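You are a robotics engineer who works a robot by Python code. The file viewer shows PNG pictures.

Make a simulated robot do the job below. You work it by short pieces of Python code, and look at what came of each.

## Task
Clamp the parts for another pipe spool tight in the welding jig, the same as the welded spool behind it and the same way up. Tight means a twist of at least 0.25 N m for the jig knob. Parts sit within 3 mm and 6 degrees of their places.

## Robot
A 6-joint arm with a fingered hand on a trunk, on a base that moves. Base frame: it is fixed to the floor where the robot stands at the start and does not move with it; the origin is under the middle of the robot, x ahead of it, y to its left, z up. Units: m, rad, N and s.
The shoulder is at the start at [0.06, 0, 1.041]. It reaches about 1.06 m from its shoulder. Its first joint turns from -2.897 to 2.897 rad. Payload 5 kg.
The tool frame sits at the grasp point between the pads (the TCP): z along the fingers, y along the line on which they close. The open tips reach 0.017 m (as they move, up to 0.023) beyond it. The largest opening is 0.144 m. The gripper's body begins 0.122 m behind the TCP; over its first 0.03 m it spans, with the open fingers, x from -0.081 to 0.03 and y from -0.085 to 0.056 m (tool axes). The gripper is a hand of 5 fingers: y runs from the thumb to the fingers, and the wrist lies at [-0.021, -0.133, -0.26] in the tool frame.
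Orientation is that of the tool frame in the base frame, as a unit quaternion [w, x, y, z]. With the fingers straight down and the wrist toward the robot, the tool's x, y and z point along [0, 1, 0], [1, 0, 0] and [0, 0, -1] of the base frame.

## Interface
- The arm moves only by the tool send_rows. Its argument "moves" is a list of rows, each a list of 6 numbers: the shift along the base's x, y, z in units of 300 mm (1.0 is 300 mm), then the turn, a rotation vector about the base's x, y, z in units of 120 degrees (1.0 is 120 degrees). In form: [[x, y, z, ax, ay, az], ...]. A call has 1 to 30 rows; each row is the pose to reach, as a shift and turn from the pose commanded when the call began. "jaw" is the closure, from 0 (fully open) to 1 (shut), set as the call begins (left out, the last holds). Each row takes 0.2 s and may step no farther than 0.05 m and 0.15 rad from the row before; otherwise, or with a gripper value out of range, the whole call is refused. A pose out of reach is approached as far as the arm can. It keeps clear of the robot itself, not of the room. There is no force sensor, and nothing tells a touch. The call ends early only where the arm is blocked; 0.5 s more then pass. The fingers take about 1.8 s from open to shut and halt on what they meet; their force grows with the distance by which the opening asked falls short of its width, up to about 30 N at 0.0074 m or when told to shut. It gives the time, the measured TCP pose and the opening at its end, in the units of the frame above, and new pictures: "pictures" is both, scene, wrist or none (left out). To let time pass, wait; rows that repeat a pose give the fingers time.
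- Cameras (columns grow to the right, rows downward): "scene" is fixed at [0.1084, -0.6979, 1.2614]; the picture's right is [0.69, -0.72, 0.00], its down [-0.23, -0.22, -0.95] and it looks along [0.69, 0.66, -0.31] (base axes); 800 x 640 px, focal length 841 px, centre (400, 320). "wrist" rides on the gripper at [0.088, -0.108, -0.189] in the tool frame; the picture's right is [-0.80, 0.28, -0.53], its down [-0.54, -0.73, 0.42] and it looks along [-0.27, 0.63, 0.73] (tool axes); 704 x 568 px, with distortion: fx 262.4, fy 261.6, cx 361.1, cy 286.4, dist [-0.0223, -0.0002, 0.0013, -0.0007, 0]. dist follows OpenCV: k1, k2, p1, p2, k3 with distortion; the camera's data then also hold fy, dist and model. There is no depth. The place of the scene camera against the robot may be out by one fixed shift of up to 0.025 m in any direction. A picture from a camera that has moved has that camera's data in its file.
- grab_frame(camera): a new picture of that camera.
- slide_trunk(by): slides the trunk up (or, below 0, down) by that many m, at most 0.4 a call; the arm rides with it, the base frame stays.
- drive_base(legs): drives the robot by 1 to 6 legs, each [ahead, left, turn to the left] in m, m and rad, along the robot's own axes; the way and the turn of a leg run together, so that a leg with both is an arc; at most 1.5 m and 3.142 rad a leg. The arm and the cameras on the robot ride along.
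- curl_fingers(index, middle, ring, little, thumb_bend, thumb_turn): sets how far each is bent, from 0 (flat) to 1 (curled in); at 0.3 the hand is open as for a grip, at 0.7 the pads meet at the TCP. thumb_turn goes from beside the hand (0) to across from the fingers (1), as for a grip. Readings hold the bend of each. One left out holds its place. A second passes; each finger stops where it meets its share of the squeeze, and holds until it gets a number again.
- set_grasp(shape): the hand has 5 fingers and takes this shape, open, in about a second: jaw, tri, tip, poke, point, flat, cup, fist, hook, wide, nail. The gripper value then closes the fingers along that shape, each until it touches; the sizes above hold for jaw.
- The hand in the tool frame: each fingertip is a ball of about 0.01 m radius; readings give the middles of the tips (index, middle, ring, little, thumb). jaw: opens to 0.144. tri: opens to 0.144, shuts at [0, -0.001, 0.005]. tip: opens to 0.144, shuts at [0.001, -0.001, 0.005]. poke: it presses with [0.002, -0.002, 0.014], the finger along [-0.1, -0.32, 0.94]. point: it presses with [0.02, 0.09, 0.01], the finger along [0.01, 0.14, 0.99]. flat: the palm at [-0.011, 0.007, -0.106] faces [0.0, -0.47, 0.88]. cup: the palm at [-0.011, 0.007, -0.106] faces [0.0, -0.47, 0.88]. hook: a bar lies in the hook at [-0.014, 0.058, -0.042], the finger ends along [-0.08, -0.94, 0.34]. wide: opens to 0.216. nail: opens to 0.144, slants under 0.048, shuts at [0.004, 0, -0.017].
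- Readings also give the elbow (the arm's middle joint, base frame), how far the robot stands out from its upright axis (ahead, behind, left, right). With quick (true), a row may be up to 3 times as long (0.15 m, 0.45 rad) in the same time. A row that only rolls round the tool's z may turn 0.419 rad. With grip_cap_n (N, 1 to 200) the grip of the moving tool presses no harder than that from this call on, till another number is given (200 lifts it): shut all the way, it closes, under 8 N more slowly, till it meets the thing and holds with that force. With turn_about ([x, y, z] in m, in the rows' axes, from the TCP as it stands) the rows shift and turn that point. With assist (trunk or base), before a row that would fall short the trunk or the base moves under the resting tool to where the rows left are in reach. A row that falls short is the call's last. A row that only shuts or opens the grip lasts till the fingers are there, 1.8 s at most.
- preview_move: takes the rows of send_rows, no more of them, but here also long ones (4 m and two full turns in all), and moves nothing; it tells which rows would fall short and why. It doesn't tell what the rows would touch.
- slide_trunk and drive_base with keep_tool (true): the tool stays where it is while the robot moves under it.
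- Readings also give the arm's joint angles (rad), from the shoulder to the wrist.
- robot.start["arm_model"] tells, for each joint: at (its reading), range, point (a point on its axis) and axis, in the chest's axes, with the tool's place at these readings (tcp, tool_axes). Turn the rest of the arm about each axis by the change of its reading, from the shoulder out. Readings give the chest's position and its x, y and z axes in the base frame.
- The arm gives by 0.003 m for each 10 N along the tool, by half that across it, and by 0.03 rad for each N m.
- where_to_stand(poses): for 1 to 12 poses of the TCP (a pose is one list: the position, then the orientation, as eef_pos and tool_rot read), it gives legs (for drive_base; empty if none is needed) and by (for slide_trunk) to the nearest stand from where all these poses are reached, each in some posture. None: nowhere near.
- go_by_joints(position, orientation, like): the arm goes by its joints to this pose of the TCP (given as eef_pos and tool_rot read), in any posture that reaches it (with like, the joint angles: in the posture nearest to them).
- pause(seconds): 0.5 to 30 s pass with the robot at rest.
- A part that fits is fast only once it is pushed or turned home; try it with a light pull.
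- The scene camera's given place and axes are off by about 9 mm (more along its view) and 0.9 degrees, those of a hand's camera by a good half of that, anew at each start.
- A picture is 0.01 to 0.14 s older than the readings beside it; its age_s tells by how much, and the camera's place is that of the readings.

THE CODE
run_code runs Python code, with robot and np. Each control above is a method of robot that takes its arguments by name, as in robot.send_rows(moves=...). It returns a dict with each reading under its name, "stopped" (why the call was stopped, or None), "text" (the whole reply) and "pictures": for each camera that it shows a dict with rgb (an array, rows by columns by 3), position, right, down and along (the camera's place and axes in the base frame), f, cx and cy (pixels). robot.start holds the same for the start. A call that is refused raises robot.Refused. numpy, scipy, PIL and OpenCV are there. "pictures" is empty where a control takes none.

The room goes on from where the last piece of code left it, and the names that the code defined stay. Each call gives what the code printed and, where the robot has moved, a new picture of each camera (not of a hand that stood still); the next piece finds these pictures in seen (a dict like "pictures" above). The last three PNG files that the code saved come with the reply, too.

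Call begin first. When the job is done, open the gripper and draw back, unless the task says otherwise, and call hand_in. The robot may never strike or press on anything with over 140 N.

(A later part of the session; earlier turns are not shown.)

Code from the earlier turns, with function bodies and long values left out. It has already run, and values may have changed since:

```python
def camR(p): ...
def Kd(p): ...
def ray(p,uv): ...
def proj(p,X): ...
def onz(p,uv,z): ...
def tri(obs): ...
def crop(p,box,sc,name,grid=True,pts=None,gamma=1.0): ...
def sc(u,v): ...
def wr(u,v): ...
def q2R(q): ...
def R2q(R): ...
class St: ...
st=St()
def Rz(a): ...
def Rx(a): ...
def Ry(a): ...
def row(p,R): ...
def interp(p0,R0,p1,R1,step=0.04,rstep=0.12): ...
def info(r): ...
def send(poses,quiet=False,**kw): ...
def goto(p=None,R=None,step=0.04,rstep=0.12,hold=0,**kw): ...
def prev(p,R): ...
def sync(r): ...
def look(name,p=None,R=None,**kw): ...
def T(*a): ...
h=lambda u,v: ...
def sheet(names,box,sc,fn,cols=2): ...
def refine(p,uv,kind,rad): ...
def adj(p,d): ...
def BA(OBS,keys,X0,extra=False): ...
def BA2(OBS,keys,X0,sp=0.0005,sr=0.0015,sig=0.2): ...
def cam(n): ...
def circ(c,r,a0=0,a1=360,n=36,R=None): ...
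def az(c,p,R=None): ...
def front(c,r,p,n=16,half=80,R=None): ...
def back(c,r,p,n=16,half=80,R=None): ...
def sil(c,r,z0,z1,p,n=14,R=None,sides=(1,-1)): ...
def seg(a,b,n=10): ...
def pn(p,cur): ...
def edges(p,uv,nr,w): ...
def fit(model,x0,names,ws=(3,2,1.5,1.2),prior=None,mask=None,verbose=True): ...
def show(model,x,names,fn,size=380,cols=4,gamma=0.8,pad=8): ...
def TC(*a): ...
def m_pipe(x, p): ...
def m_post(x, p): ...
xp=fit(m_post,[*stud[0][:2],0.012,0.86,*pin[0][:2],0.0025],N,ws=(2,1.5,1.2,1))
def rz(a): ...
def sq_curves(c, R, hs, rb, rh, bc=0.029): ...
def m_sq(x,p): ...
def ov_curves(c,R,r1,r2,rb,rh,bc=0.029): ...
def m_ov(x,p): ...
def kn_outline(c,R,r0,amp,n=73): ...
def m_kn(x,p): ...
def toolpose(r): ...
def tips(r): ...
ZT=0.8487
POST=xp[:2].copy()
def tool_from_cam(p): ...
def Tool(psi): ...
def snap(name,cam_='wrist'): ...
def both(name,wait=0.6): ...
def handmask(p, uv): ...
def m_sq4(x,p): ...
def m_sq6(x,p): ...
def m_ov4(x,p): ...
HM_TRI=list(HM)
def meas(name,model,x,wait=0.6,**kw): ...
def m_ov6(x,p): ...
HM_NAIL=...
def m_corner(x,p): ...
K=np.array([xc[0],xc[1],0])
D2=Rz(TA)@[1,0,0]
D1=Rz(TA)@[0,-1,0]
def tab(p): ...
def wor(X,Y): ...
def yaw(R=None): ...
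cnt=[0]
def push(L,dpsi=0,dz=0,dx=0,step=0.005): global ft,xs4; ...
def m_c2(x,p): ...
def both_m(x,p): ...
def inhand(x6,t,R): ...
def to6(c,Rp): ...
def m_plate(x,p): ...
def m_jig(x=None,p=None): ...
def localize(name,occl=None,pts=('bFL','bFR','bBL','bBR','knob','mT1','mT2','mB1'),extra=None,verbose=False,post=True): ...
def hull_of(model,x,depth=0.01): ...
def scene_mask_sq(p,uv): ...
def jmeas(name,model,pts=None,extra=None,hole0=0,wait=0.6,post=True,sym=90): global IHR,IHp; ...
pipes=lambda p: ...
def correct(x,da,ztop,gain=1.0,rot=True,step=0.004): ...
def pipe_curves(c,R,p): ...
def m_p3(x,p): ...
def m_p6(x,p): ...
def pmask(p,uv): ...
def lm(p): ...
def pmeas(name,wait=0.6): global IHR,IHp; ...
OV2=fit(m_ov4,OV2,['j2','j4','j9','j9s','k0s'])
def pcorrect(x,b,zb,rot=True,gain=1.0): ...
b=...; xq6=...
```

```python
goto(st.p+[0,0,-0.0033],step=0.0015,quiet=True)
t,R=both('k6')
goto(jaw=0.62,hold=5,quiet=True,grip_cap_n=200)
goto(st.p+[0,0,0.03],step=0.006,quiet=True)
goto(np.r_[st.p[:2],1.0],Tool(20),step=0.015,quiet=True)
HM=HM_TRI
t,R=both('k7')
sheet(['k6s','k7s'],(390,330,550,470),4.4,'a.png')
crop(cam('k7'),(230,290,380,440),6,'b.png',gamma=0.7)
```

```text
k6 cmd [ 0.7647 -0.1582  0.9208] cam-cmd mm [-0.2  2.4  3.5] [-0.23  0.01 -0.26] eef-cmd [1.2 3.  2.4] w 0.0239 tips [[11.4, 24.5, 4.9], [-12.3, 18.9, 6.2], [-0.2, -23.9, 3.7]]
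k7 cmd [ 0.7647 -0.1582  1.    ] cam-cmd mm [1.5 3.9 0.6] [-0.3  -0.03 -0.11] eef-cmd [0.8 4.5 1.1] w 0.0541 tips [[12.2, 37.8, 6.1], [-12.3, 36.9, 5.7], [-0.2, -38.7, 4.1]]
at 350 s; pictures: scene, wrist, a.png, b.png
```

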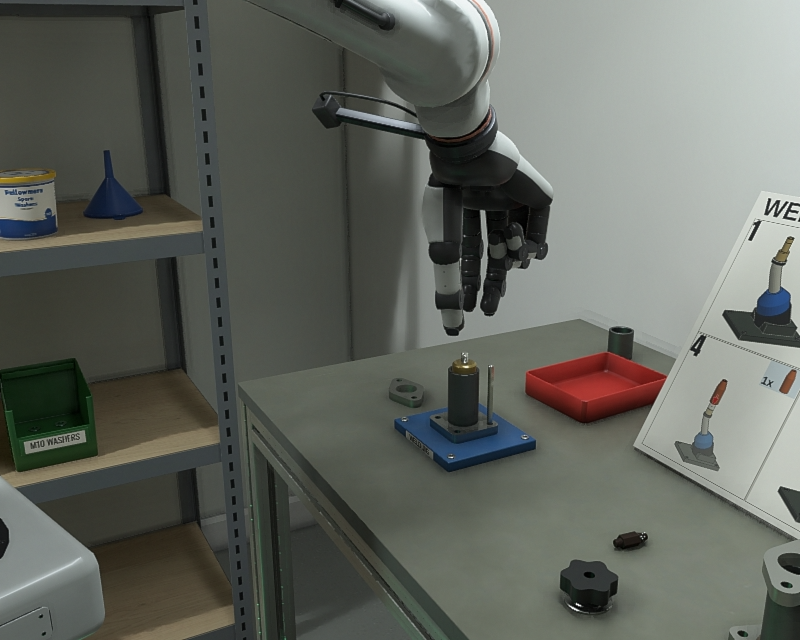

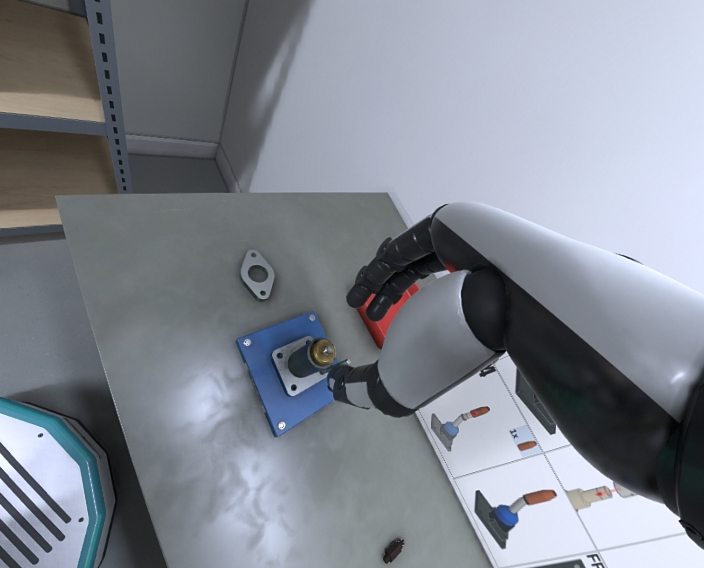

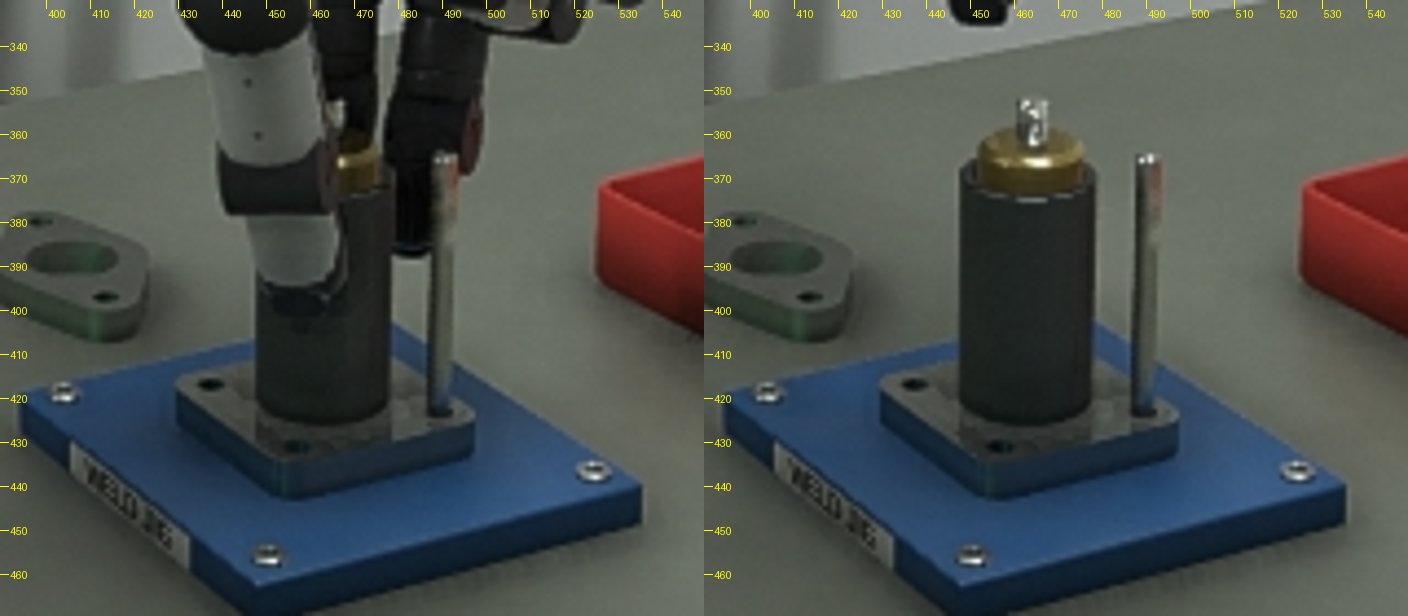

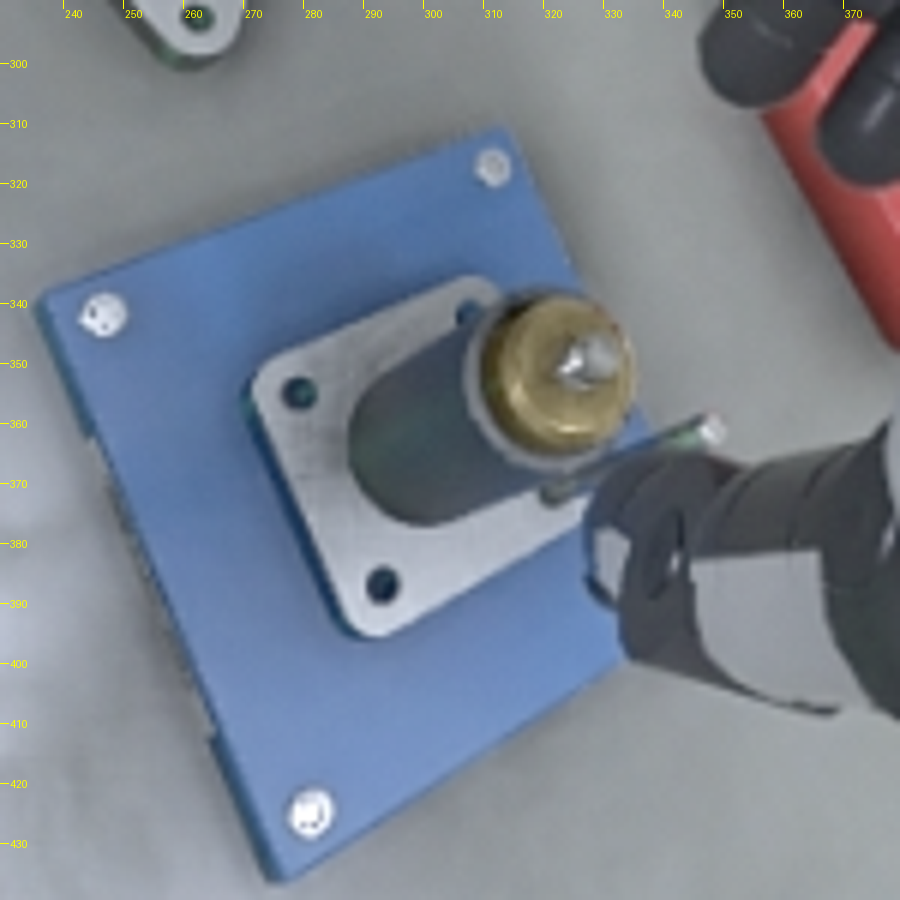

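```python
Rg=Tool(np.degrees(OV2[3]*20)+90)
pg=np.r_[OV2[:2],0]-Rg@[0.002,0,0]
goto(pg+[0,0,0.99],Rg,quiet=True)
robot.set_grasp(shape='nail')
goto(jaw=0.72,hold=6,quiet=True); goto(jaw=0.645,hold=8,quiet=True)
HM=[(328,400),(338,355),(370,355),(385,375),(388,330),(362,305),(385,260),(440,200),(704,300),(704,568),(400,440),(328,435)]
goto(pg+[0,0,0.872],step=0.015,quiet=True)
xo,ft=meas('u0',m_ov4,OV2)
goto(st.p+st.R@[ft[0]-0.002,ft[1]+0.0007,0.012],step=0.006,quiet=True)
xo,ft=meas('u1',m_ov4,xo)
goto(st.p+st.R@[ft[0]-0.002,ft[1]+0.0007,ft[2]+0.008],step=0.004,quiet=True)
xo,ft=meas('u2',m_ov4,xo)
crop(cam('u2s'),(340,340,470,420),9,'a.png',gamma=0.6)
```

```text
u0 cmd [ 0.8064 -0.0283  0.872 ] cam-cmd mm [2.  0.8 1.1] [-0.03  0.12  0.07] eef-cmd [1.7 2.4 2.3] w 0.0504 tips [[0.6, 35.2, -12.9], [-12.7, -5.6, -65.9], [1.2, -37.3, -14.5]]
   part [ 0.8068 -0.0273  0.8571] ang [-117.5] in tool mm [-0.6 -1.5 16. ]
u1 cmd [ 0.8045 -0.0302  0.86  ] cam-cmd mm [2.2 1.8 1.5] [0.07 0.1  0.11] eef-cmd [1.8 1.2 3. ] w 0.0504 tips [[0.6, 35.2, -12.9], [-12.7, -5.6, -65.9], [1.2, -37.3, -14.5]]
   part [ 0.8076 -0.026   0.8577] ang [-117.4] in tool mm [ 2.5 -0.3  3.8]
u2 cmd [ 0.8051 -0.0299  0.8482] cam-cmd mm [1.3 1.1 3.2] [0.13 0.22 0.14] eef-cmd [1.5 1.3 1.6] w 0.0504 tips [[0.6, 35.2, -12.9], [-12.7, -5.6, -65.9], [1.2, -37.3, -14.5]]
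   part [ 0.8064 -0.0268  0.8603] ang [-117.2] in tool mm [ 1.9 -0.9 -8.9]
at 366 s; pictures: scene, wrist, a.png
```

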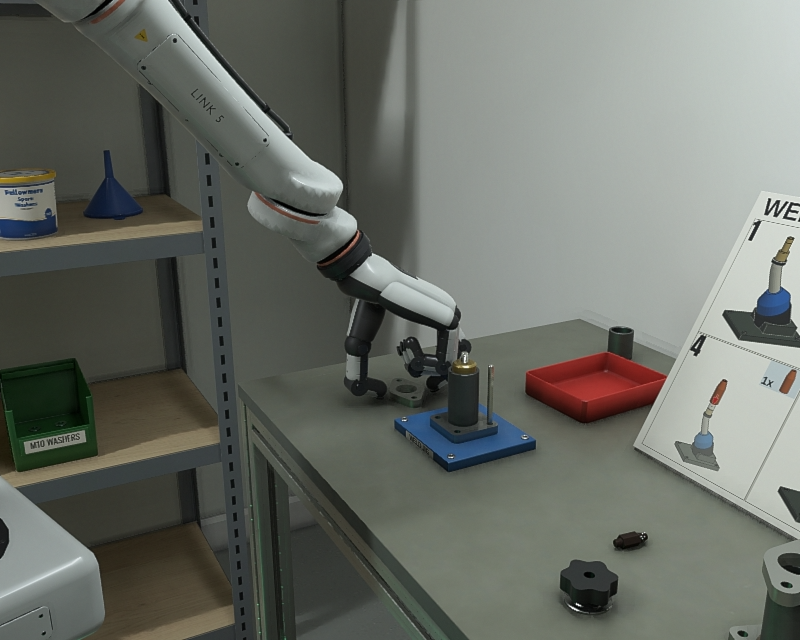

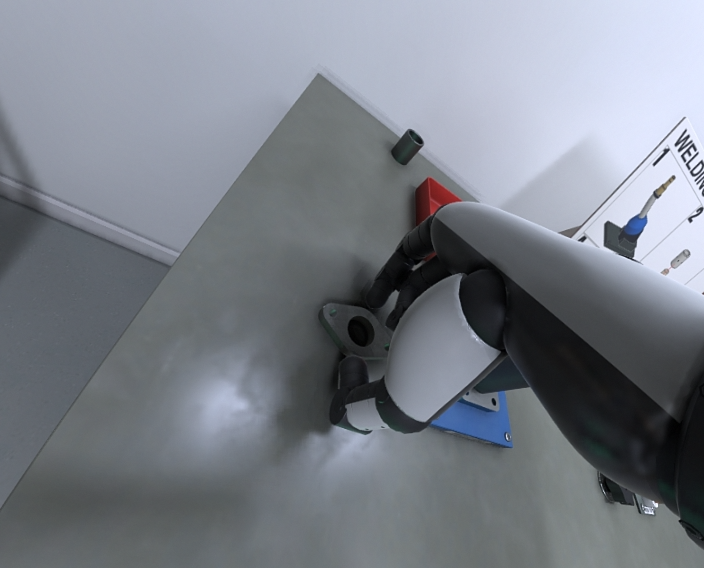

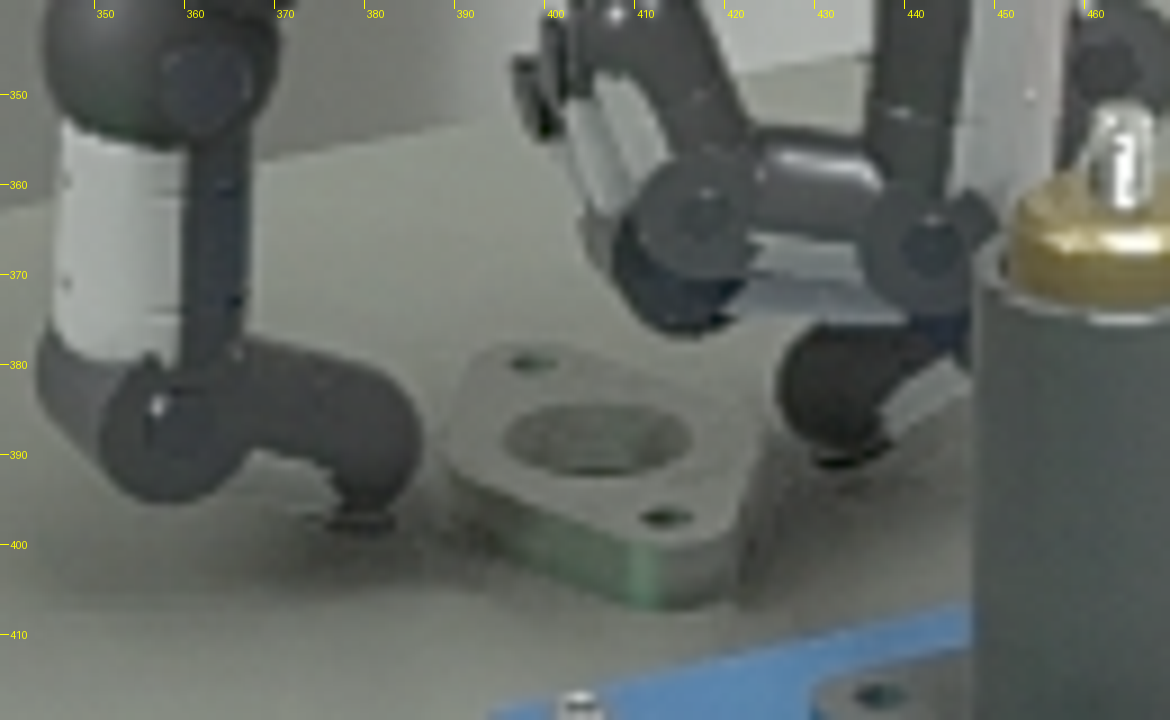

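```python
goto(np.r_[st.p[:2],0.8428],step=0.003,quiet=True)
xo,ft=meas('u3',m_ov4,xo)
goto(jaw=1.0,grip_cap_n=10,hold=6,quiet=True)
HM=HM_NAIL
xo,ft=meas('u4',m_ov4,xo)
goto(st.p+[0,0,0.012],step=0.004,quiet=True)
xo6,ft=meas('u5',m_ov6,np.r_[xo+[0,0,0.012,0],0,0],ws=(4,3,2,1.5,1))
xo6,ft=meas('u6',m_ov6,xo6,wait=2)
show(m_ov6,xo6,['u6','u6s'],'a.png',size=600,pad=14)
```

```text
u3 cmd [ 0.8051 -0.0299  0.8428] cam-cmd mm [1.3 2.  4.3] [-0.13 -0.16  0.14] eef-cmd [2.1 3.2 4.3] w 0.0503 tips [[2.6, 35.1, -13.6], [-12.7, -5.6, -65.9], [1.2, -37.3, -14.5]]
   part [ 0.8068 -0.0259  0.8587] ang [-117.1] in tool mm [  1.9  -0.6 -11.7]
u4 cmd [ 0.8051 -0.0299  0.8428] cam-cmd mm [0.4 1.6 1.2] [-0.02  0.14  0.11] eef-cmd [1.  2.5 1.6] w 0.0386 tips [[1.9, 28.5, -16.8], [-11.8, -3.8, -79.9], [2.0, -30.3, -17.4]]
   part [ 0.8057 -0.0262  0.8576] ang [-116.8] in tool mm [  2.   -0.8 -13.6]
u5 cmd [ 0.8051 -0.0299  0.8548] cam-cmd mm [0.6 1.3 0.3] [-0.02  0.2   0.13] eef-cmd [1.2 3.3 1.2] w 0.0362 tips [[2.7, 28.1, -16.1], [-11.6, -4.3, -82.9], [2.8, -30.0, -17.3]]
   part [ 0.8054 -0.0245  0.8664] ang [-118.1   -4.2   -7.4] in tool mm [  3.5  -2.3 -11.4]
u6 cmd [ 0.8051 -0.0299  0.8548] cam-cmd mm [0.6 1.3 0.3] [-0.02  0.2   0.12] eef-cmd [1.1 3.3 1.2] w 0.0359 tips [[2.7, 28.1, -16.1], [-11.6, -4.3, -82.9], [2.8, -30.0, -17.3]]
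   part [ 0.8054 -0.0244  0.8664] ang [-118.2   -4.    -7. ] in tool mm [  3.6  -2.3 -11.3]
at 373 s; pictures: scene, wrist, a.png
```

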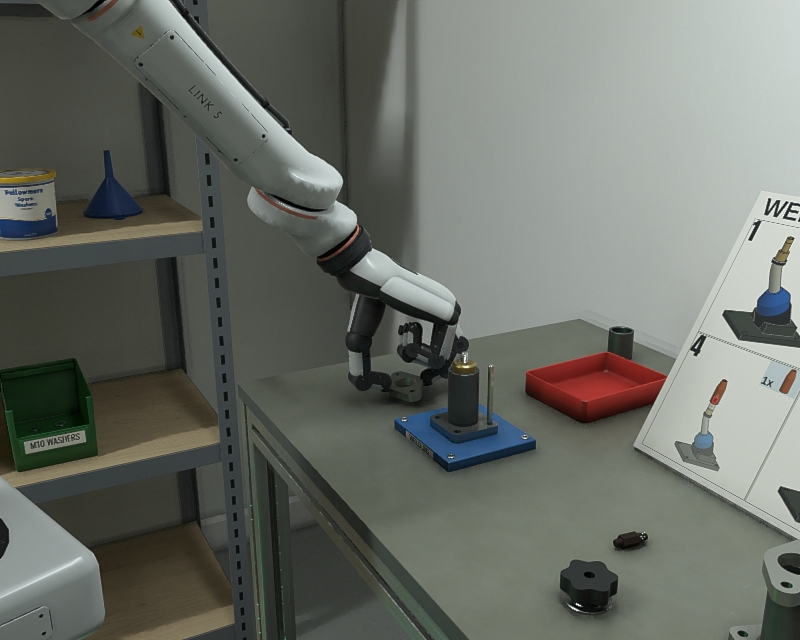

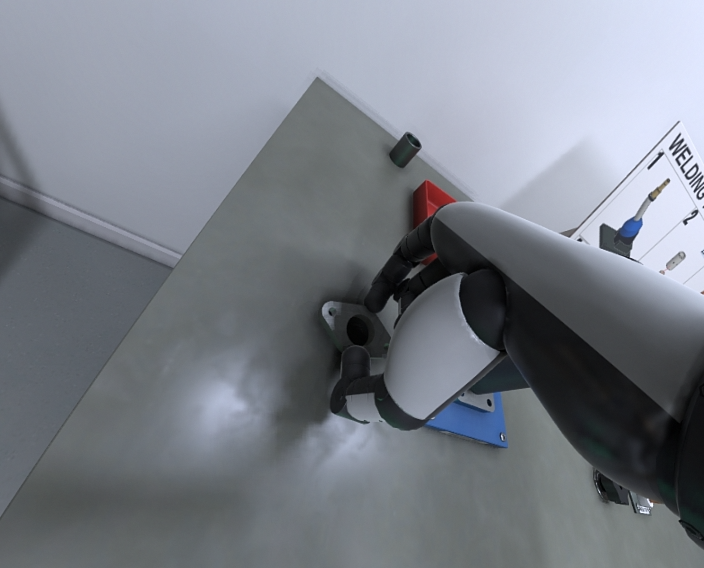

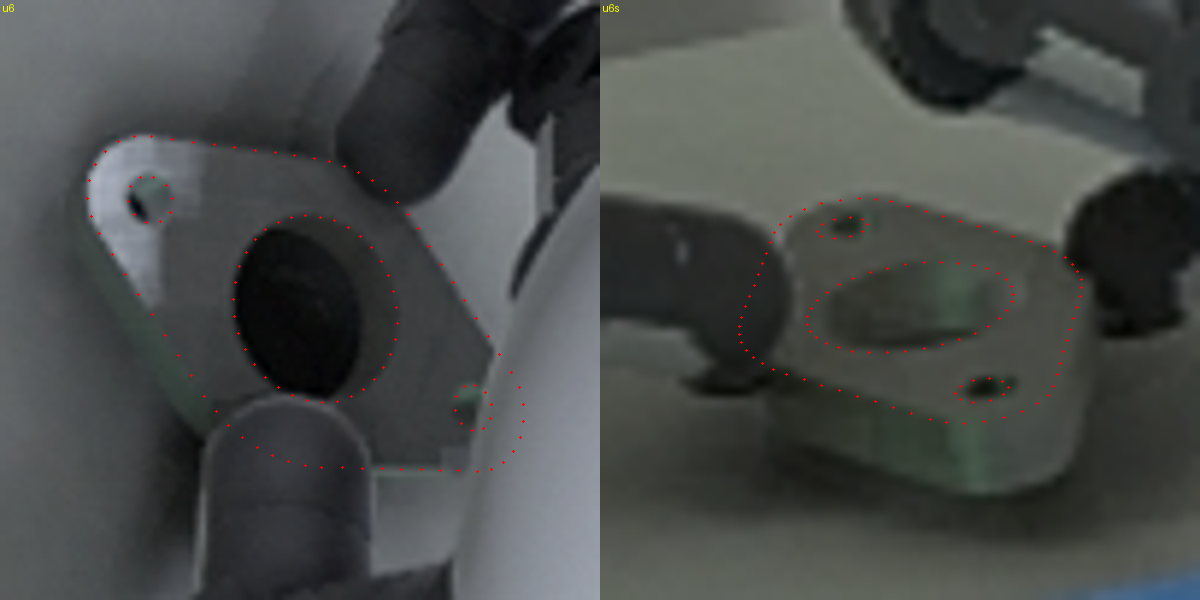

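```python
goto(np.r_[st.p[:2],0.8475],step=0.002,quiet=True)
goto(jaw=0.66,hold=8,quiet=True,grip_cap_n=200)
HM=[(328,400),(338,351),(370,351),(385,375),(388,330),(362,307),(385,260),(440,200),(704,300),(704,568),(400,440),(328,435)]
xo,ft=meas('u7',m_ov4,xo,ws=(4,3,2,1.5,1))
goto(st.p+st.R@[ft[0]-0.002,ft[1]+0.0005,0],Tool(np.degrees(xo[3]*20)+90),quiet=True)
goto(np.r_[st.p[:2],0.841],step=0.002,quiet=True)
xo,ft=meas('u8',m_ov4,xo)
goto(jaw=0.70,hold=5,quiet=True)
xo,ft=meas('u9',m_ov4,xo)
crop(cam('u9s'),(340,340,470,420),9,'a.png',gamma=0.6)
```

```text
u7 cmd [ 0.8051 -0.0299  0.8475] cam-cmd mm [0.3 1.3 2.7] [-0.03  0.19  0.09] eef-cmd [0.9 2.6 3. ] w 0.0495 tips [[2.9, 35.7, -15.3], [-11.8, -4.8, -67.0], [1.6, -36.4, -16.6]]
   part [ 0.806  -0.0251  0.8594] ang [-118.5] in tool mm [ 3.4 -1.1 -9.2]
u8 cmd [ 0.8052 -0.0285  0.841 ] cam-cmd mm [1.4 0.2 4. ] [-0.08 -0.06  0.  ] eef-cmd [2.1 3.2 4.1] w 0.0488 tips [[2.2, 34.1, -16.2], [-11.8, -4.8, -67.0], [1.6, -36.4, -16.6]]
   part [ 0.8057 -0.0251  0.859 ] ang [-118.5] in tool mm [  2.4  -2.3 -14.1]
u9 cmd [ 0.8052 -0.0285  0.841 ] cam-cmd mm [1.6 1.4 3.6] [0.01 0.02 0.12] eef-cmd [2.3 1.5 2.5] w 0.0399 tips [[3.1, 29.8, -15.9], [-12.3, -5.2, -68.6], [1.4, -33.1, -18.1]]
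   part [ 0.8068 -0.0238  0.8592] ang [-118.9] in tool mm [  2.9  -1.5 -14.6]
at 382 s; pictures: scene, wrist, a.png
```

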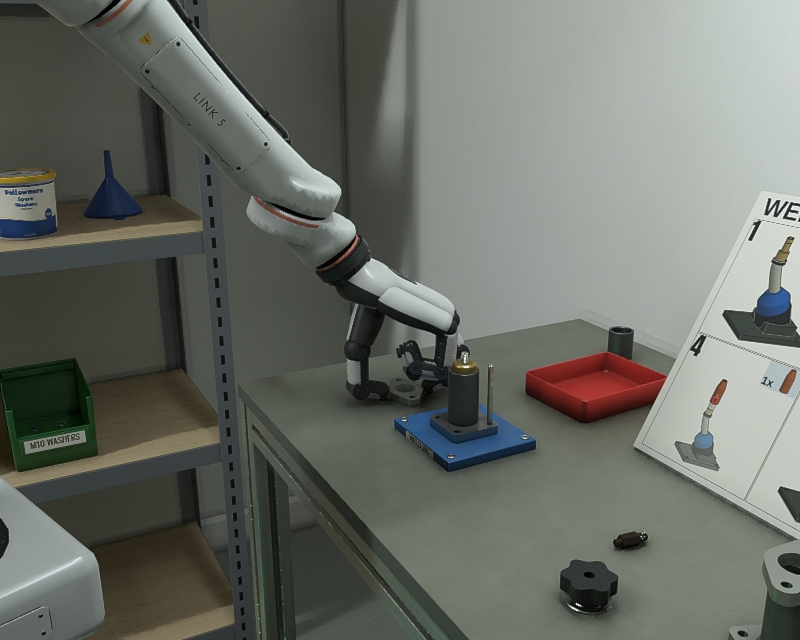

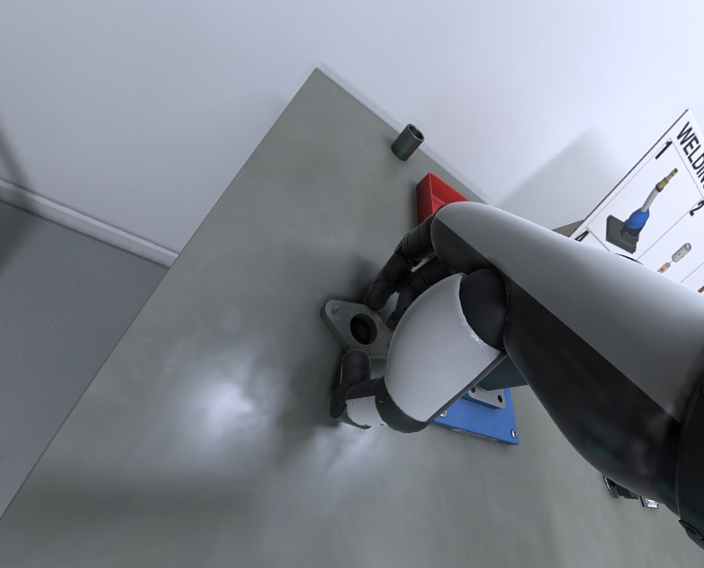

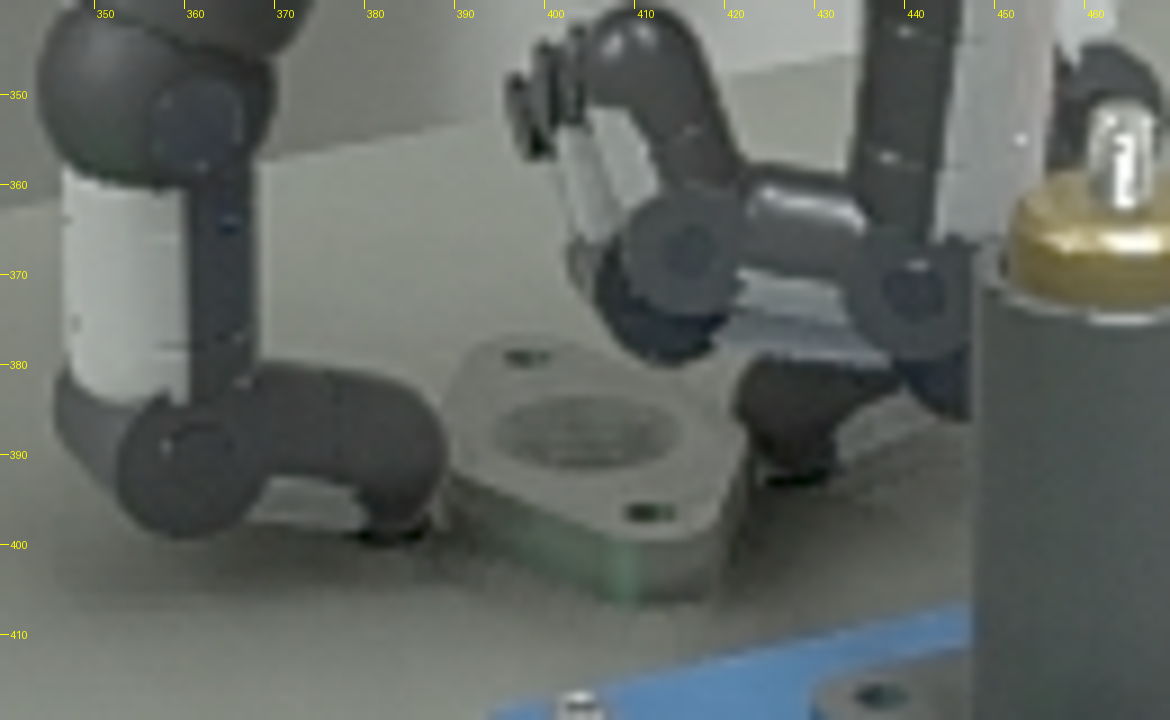

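```python
goto(st.p+[0,0,-0.0007],quiet=True)
goto(jaw=1.0,grip_cap_n=10,hold=5,quiet=True)
HM=HM_NAIL
xo,ft=meas('u10',m_ov4,xo)
goto(st.p+[0,0,0.014],step=0.004,quiet=True)
xo6,ft=meas('u11',m_ov6,np.r_[xo+[0,0,0.012,0],0,0],ws=(4,3,2,1.5,1))
xo6,ft=meas('u12',m_ov6,xo6,wait=3)
show(m_ov6,xo6,['u12','u12s'],'a.png',size=600,pad=14)
```

```text
u10 cmd [ 0.8052 -0.0285  0.8403] cam-cmd mm [1.1 1.3 4. ] [0.04 0.12 0.12] eef-cmd [1.9 1.4 2.9] w 0.0384 tips [[3.6, 29.0, -16.5], [-11.6, -2.5, -83.5], [1.8, -31.3, -17.7]]
   part [ 0.8069 -0.0237  0.8592] ang [-119.3] in tool mm [  3.3  -1.1 -14.9]
u11 cmd [ 0.8052 -0.0285  0.8543] cam-cmd mm [1.4 1.4 2.2] [-0.1   0.15  0.06] eef-cmd [ 1.9  3.1 -0.1] w 0.0203 tips [[3.9, 19.4, -16.3], [-12.5, -4.9, -66.4], [3.0, -21.0, -19.1]]
   part [ 0.8082 -0.0289  0.8647] ang [-132.2  -13.     1. ] in tool mm [-0.9  2.3 -8.2]
u12 cmd [ 0.8052 -0.0285  0.8543] cam-cmd mm [1.3 1.6 2.2] [-0.1   0.15  0.06] eef-cmd [ 1.8  3.1 -0.2] w 0.0 tips [[6.2, 6.6, -16.1], [-11.8, -2.9, -82.9], [3.4, -10.1, -17.5]]
   part [ 0.8055 -0.0255  0.869 ] ang [-126.7   -2.    -2.8] in tool mm [  0.7  -1.6 -12.5]
at 390 s; pictures: scene, wrist, a.png
```

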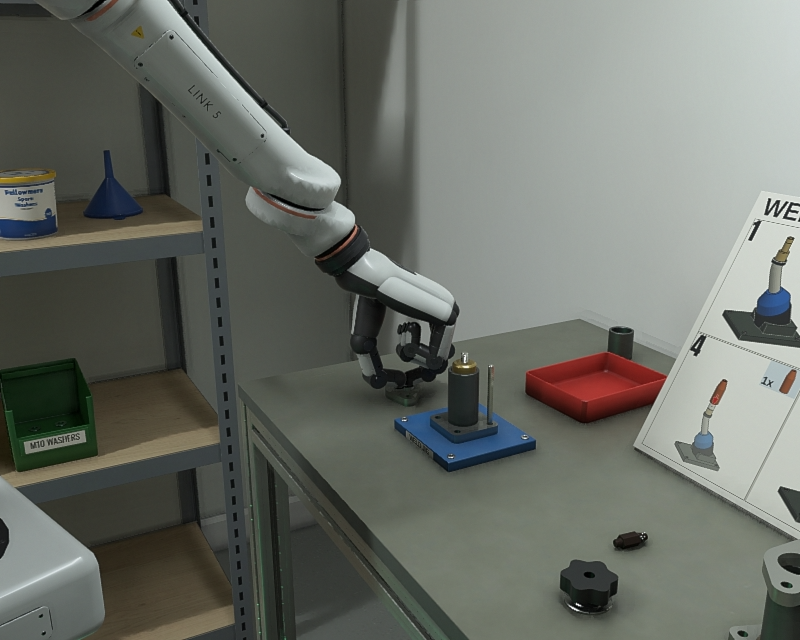

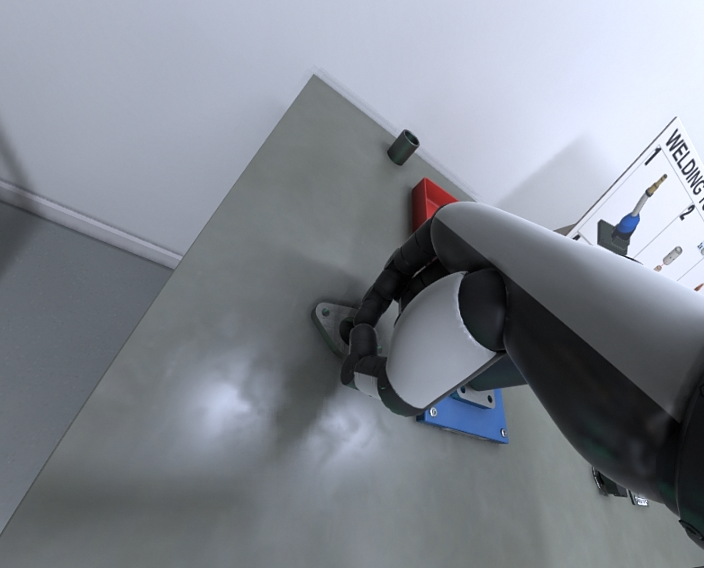

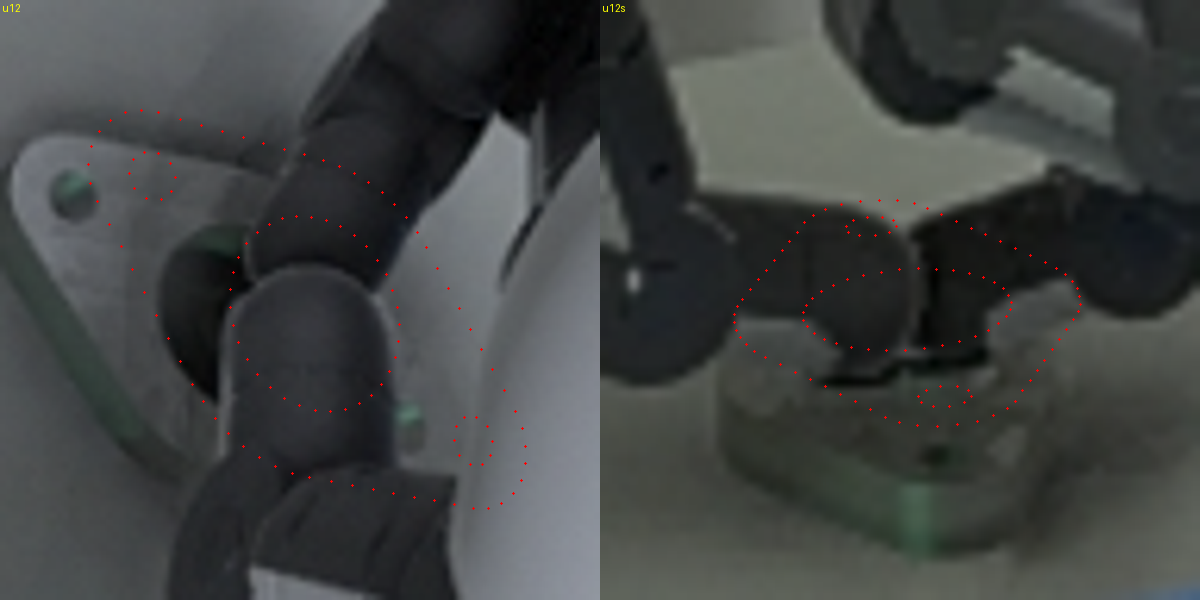

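```python
goto(st.p+[0,0,0.04],step=0.008,quiet=True,grip_cap_n=200,jaw=0.7)
goto(st.p+[0,0,0.06],step=0.015,quiet=True)
robot.set_grasp(shape='tri'); HM=HM_TRI
goto(jaw=0.58,hold=4,quiet=True)
xo=np.array([0.8069,-0.0237,0.8586,np.radians(-119.3)/20])
xo,ft=meas('w0',m_ov4,xo,ws=(5,4,3,2,1.5,1)); print(tab(xo))
show(m_ov4,xo,['w0','w0s'],'a.png',size=600,pad=14)
```

```text
w0 cmd [ 0.8052 -0.0285  0.9543] cam-cmd mm [0.9 1.6 0.9] [0.1  0.2  0.11] eef-cmd [-0.6  2.4  0.9] w 0.0597 tips [[12.4, 40.0, 6.3], [-12.1, 41.1, 4.7], [0.4, -41.0, 3.1]]
   part [ 0.8081 -0.0202  0.8581] ang [-121.8] in tool mm [ 6.9 -1.  97.1]
[170.2346 138.016 ]
at 397 s; pictures: scene, wrist, a.png
```

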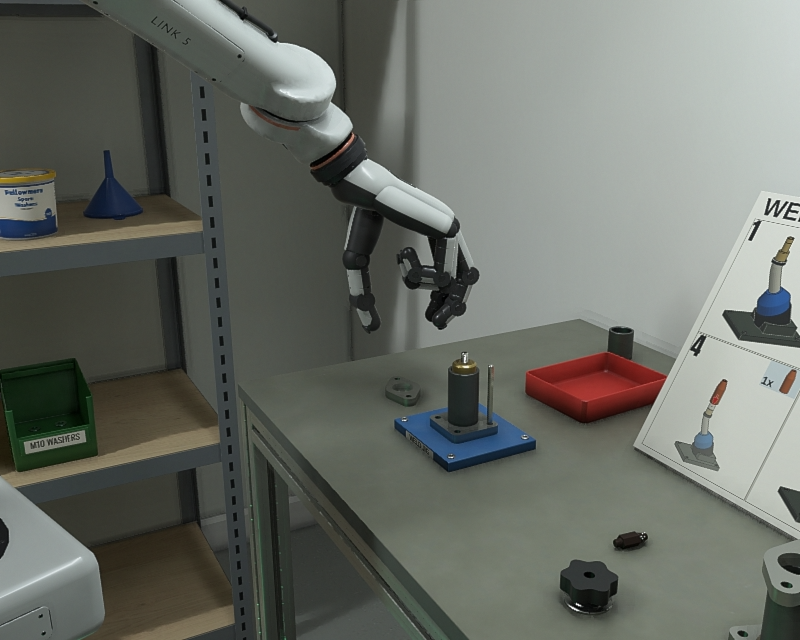

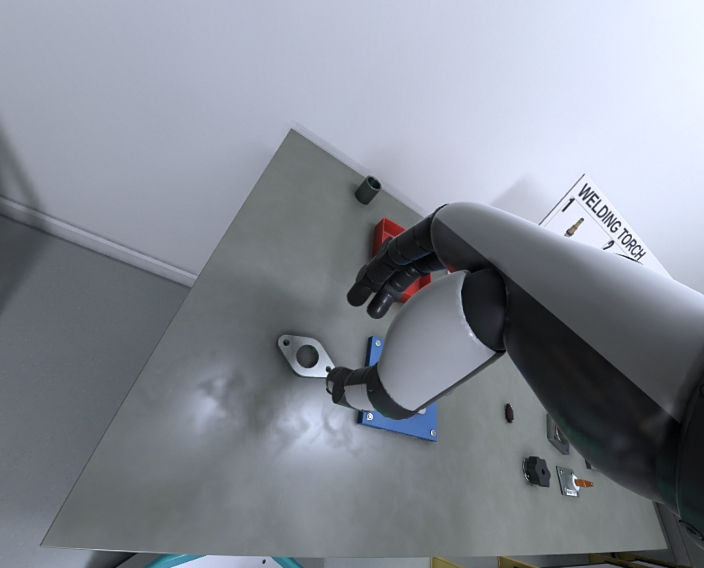

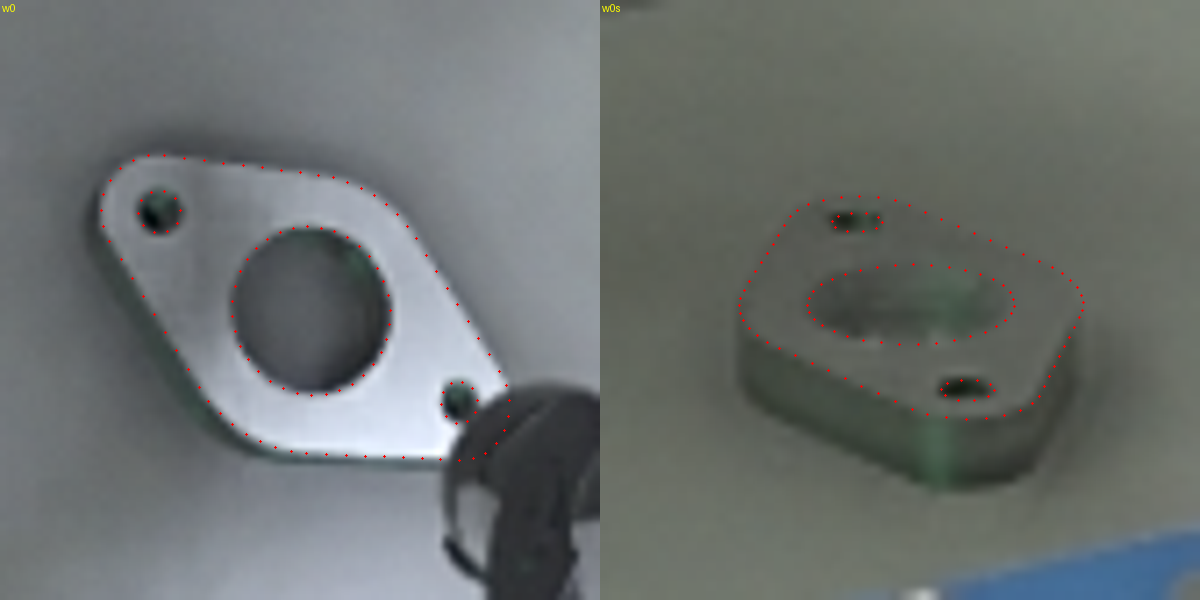

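```python
Rg=Tool(np.degrees(xo[3]*20)+90)
goto(np.r_[xo[:2]-[0.001,0.0015],0.88],Rg,step=0.015,quiet=True)
xo,ft=meas('w1',m_ov4,xo)
goto(st.p+st.R@[ft[0],ft[1]-0.001,ft[2]-0.0092],step=0.004,quiet=True)
goto(jaw=0.71,hold=5,quiet=True)
HM=[(328,385),(335,360),(378,358),(388,328),(372,324),(360,312),(343,308),(362,262),(440,200),(704,300),(704,568),(400,430),(330,405)]
xo,ft=meas('w2',m_ov4,xo)
def pusho(L,dpsi=0,dz=0,dx=0,step=0.005):
    global xo,ft
    n=int(np.ceil(L/step)); p=st.p.copy(); ps=[]; y0=yaw()
    for i in range(1,n+1):
        Rm=Tool(y0+dpsi*(i-.5)/n); p=p+Rm@[dx/n,-L/n,0]+[0,0,dz/n]; ps.append((p.copy(),Tool(y0+dpsi*i/n)))
    send(ps,quiet=True)
    cnt[0]+=1; name='pp%d'%cnt[0]
    t,R=both(name)
    x0=np.r_[(t+R@ft)[:2],0.8587,xo[3]+np.radians(dpsi)/20]
    xo=fit(m_ov4,x0,[name],mask=handmask,verbose=False,ws=(5,4,3,2,1.5,1)); ft=R.T@(xo[:3]-t)
    print('   oval tab',tab(xo).round(1),'z',xo[2].round(4),'normal',(np.degrees(xo[3]*20)+90).round(1),'yaw',yaw().round(1),'in tool',(ft*1000).round(1))
    return name
n=pusho(0.02,-10)
n=pusho(0.03,-19)
show(m_ov4,xo,[n,n+'s'],'a.png',size=600,pad=14)
```

```text
w1 cmd [ 0.8071 -0.0217  0.88  ] cam-cmd mm [-0.7  1.6  0.5] [-0.17  0.46  0.05] eef-cmd [-0.9  3.6  1.1] w 0.0597 tips [[12.4, 40.0, 6.3], [-12.1, 41.1, 4.7], [0.4, -41.0, 3.1]]
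   part [ 0.8066 -0.0207  0.8583] ang [-121.8] in tool mm [-0.3  0.7 22.2]
w2 cmd [ 0.8066 -0.0218  0.867 ] cam-cmd mm [0.8 1.6 0.8] [-0.18  0.45  0.07] eef-cmd [0.2 1.8 1.2] w 0.0419 tips [[12.2, 30.8, 6.2], [-12.1, 30.6, 4.8], [0.3, -31.4, 4.5]]
   part [ 0.8079 -0.02    0.8585] ang [-121.8] in tool mm [0.5 0.4 9.4]
pp12 cmd [ 0.7907 -0.0098  0.867 ] cam-cmd mm [-0.5  1.5  1.8] [-0.34  0.04  0.38] eef-cmd [1.6 1.4 1.7] w 0.0419 tips [[12.2, 30.8, 6.2], [-11.3, 30.7, 5.1], [0.3, -31.4, 4.5]]
   oval tab [151.8 132.9] z 0.8587 normal -37.3 yaw -41.8 in tool [ 0.4  2.3 10.1]
pp13 cmd [0.772  0.0135 0.867 ] cam-cmd mm [ 0.  -0.1  1.7] [-0.12  0.15  0.37] eef-cmd [0.4 2.  2.4] w 0.0416 tips [[12.2, 30.8, 6.2], [-11.3, 30.7, 5.1], [0.3, -31.4, 4.5]]
   oval tab [127.1 118.3] z 0.8577 normal -52.2 yaw -60.8 in tool [ 0.2  1.9 11.1]
at 407 s; pictures: scene, wrist, a.png
```

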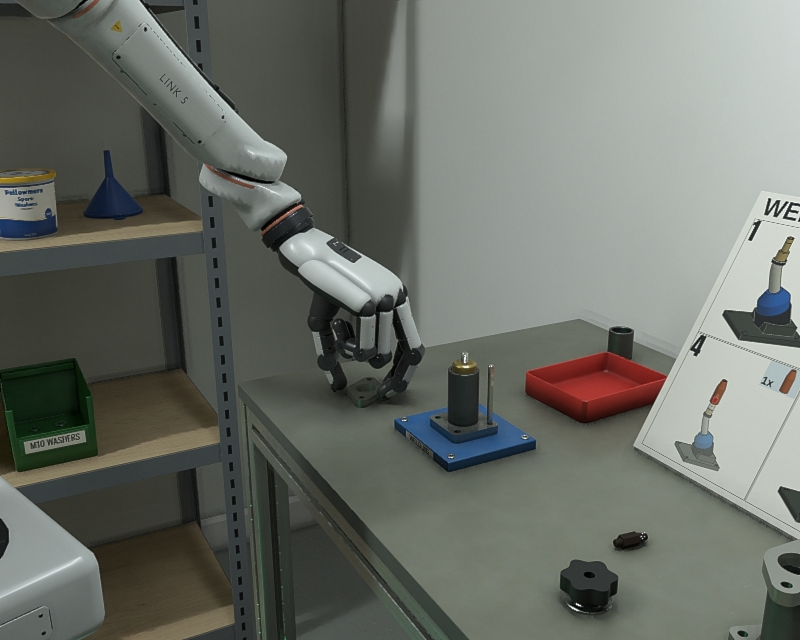

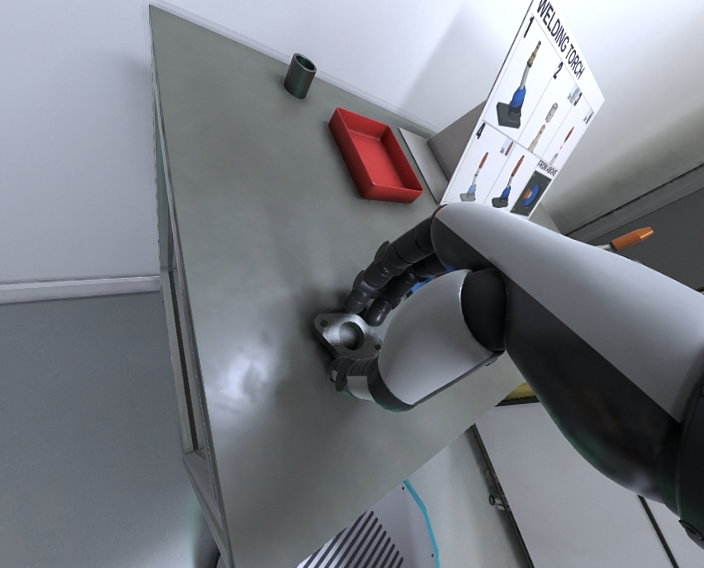

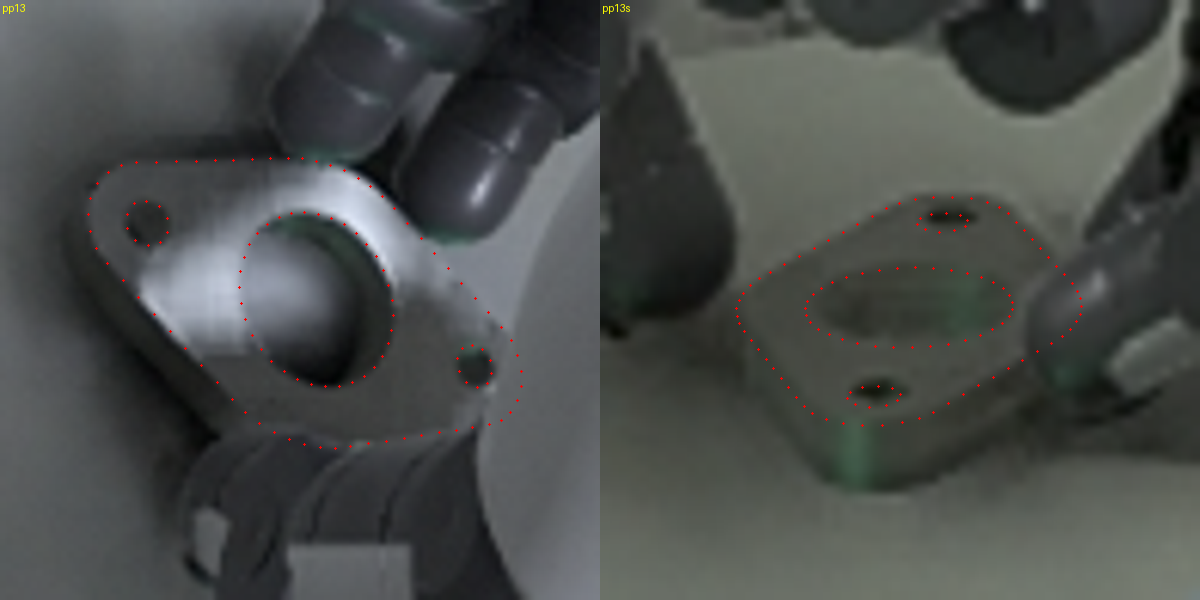

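```python
n=pusho(0.05,0,-0.001)
n=pusho(0.055,0)
show(m_ov4,xo,[n,n+'s'],'a.png',size=600,pad=14)
```

```text
pp14 cmd [0.7476 0.0572 0.866 ] cam-cmd mm [0.7 0.6 1.7] [-0.12  0.13  0.25] eef-cmd [-0.7  2.8  2.8] w 0.0416 tips [[12.2, 30.8, 6.2], [-11.3, 30.7, 5.1], [0.3, -31.4, 4.5]]
   oval tab [90.5 83. ] z 0.8586 normal -54.3 yaw -60.8 in tool [0.4 1.3 9.2]
pp15 cmd [0.7208 0.1052 0.866 ] cam-cmd mm [1.  2.4 1.5] [-0.03  0.24  0.16] eef-cmd [1.1 1.8 2.7] w 0.0418 tips [[12.2, 30.8, 6.2], [-11.3, 30.7, 5.1], [0.3, -31.4, 4.5]]
   oval tab [49.4 44.1] z 0.8587 normal -54.0 yaw -60.8 in tool [-0.3  1.2  8.8]
at 413 s; pictures: scene, wrist, a.png
```

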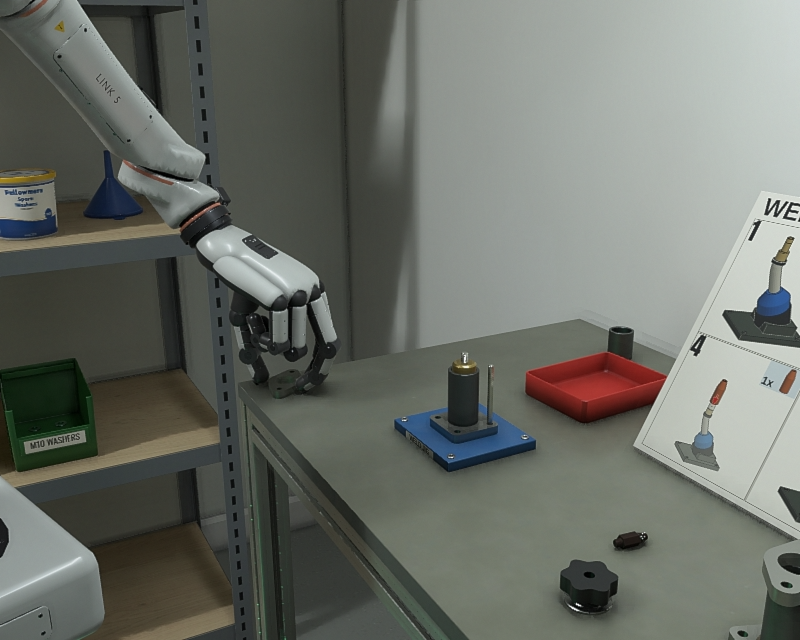

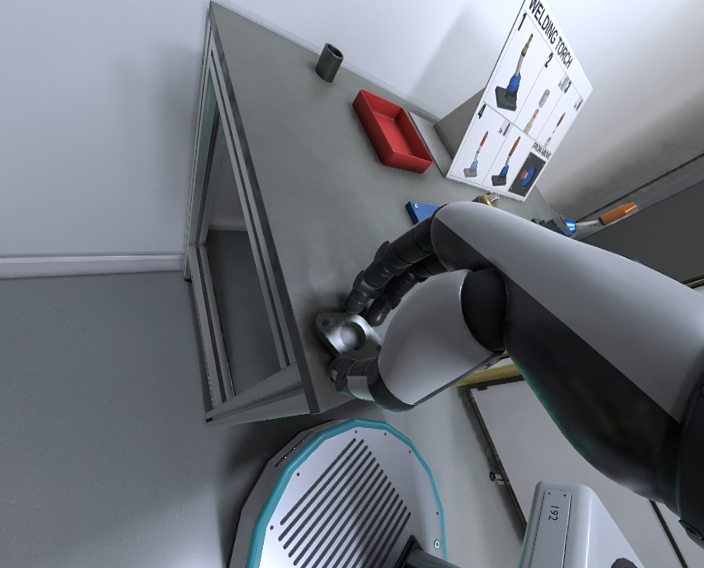

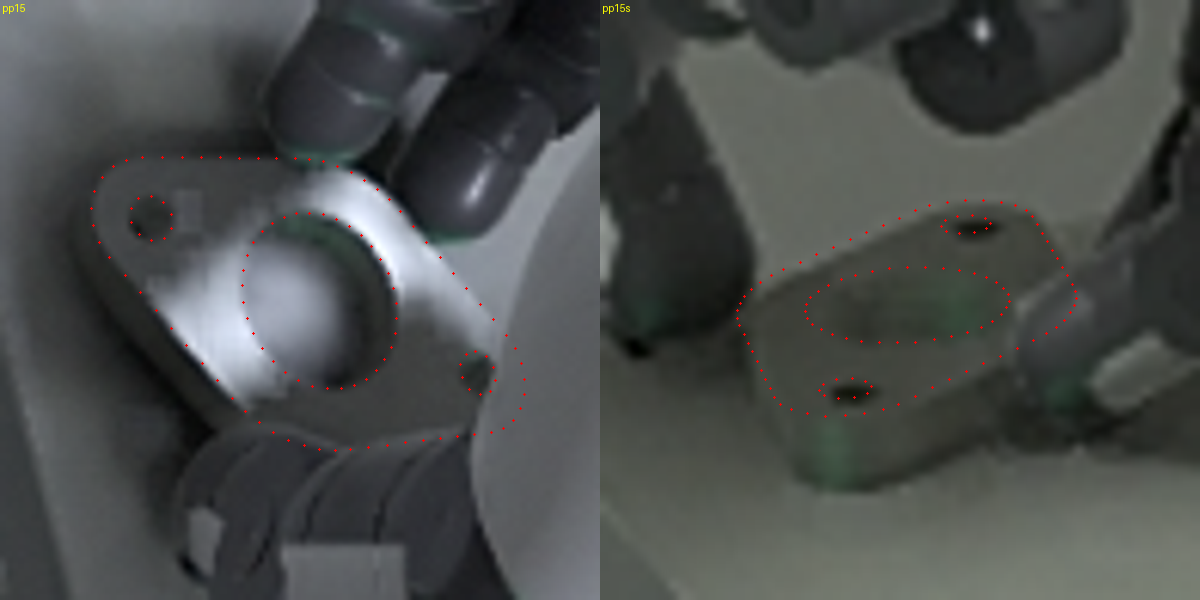

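```python
n=pusho(0.030,0,step=0.004)
xx=fit(m_ov4,xo,[n+'s'],prior=[.003,.003,.0002,.01]); print('scene says',tab(xx))
n=pusho(0.0115,0,step=0.002,dx=-0.001)
xx=fit(m_ov4,xo,[n+'s'],prior=[.003,.003,.0002,.01]); print('scene says',tab(xx))
def both_o(x,p): return m_ov4(x,p)+[seg(K+[0,0,ZT],K+D2*0.06+[0,0,ZT],15),seg(K+[0,0,ZT],K+D1*0.06+[0,0,ZT],15)]
show(both_o,xo,[n,n+'s'],'a.png',size=700,pad=10)
```

```text
pp16 cmd [0.7062 0.1314 0.866 ] cam-cmd mm [-0.9  1.2  2.1] [-0.13  0.21  0.27] eef-cmd [-0.4  2.   1.5] w 0.0418 tips [[12.2, 30.8, 6.2], [-11.3, 30.7, 5.1], [0.3, -31.4, 4.5]]
   oval tab [26.1 24.9] z 0.8602 normal -54.8 yaw -60.8 in tool [0.3 0.9 7.9]
fit [ 0.703   0.1262  0.8602 -0.1279] med|r| 0.18 n 108
scene says [25.1059 31.1599]
pp17 cmd [0.6997 0.1409 0.866 ] cam-cmd mm [0.6 2.6 0.9] [0.01 0.19 0.25] eef-cmd [-0.4  3.   2.6] w 0.0419 tips [[12.2, 30.8, 6.2], [-11.3, 30.7, 5.1], [0.3, -31.4, 4.5]]
   oval tab [18.4 16.8] z 0.8572 normal -55.0 yaw -60.8 in tool [-0.1  1.7  9.7]
fit [ 0.7023  0.1425  0.8572 -0.1266] med|r| 0.17 n 112
scene says [19.3763 15.9403]
at 417 s; pictures: scene, wrist, a.png
```

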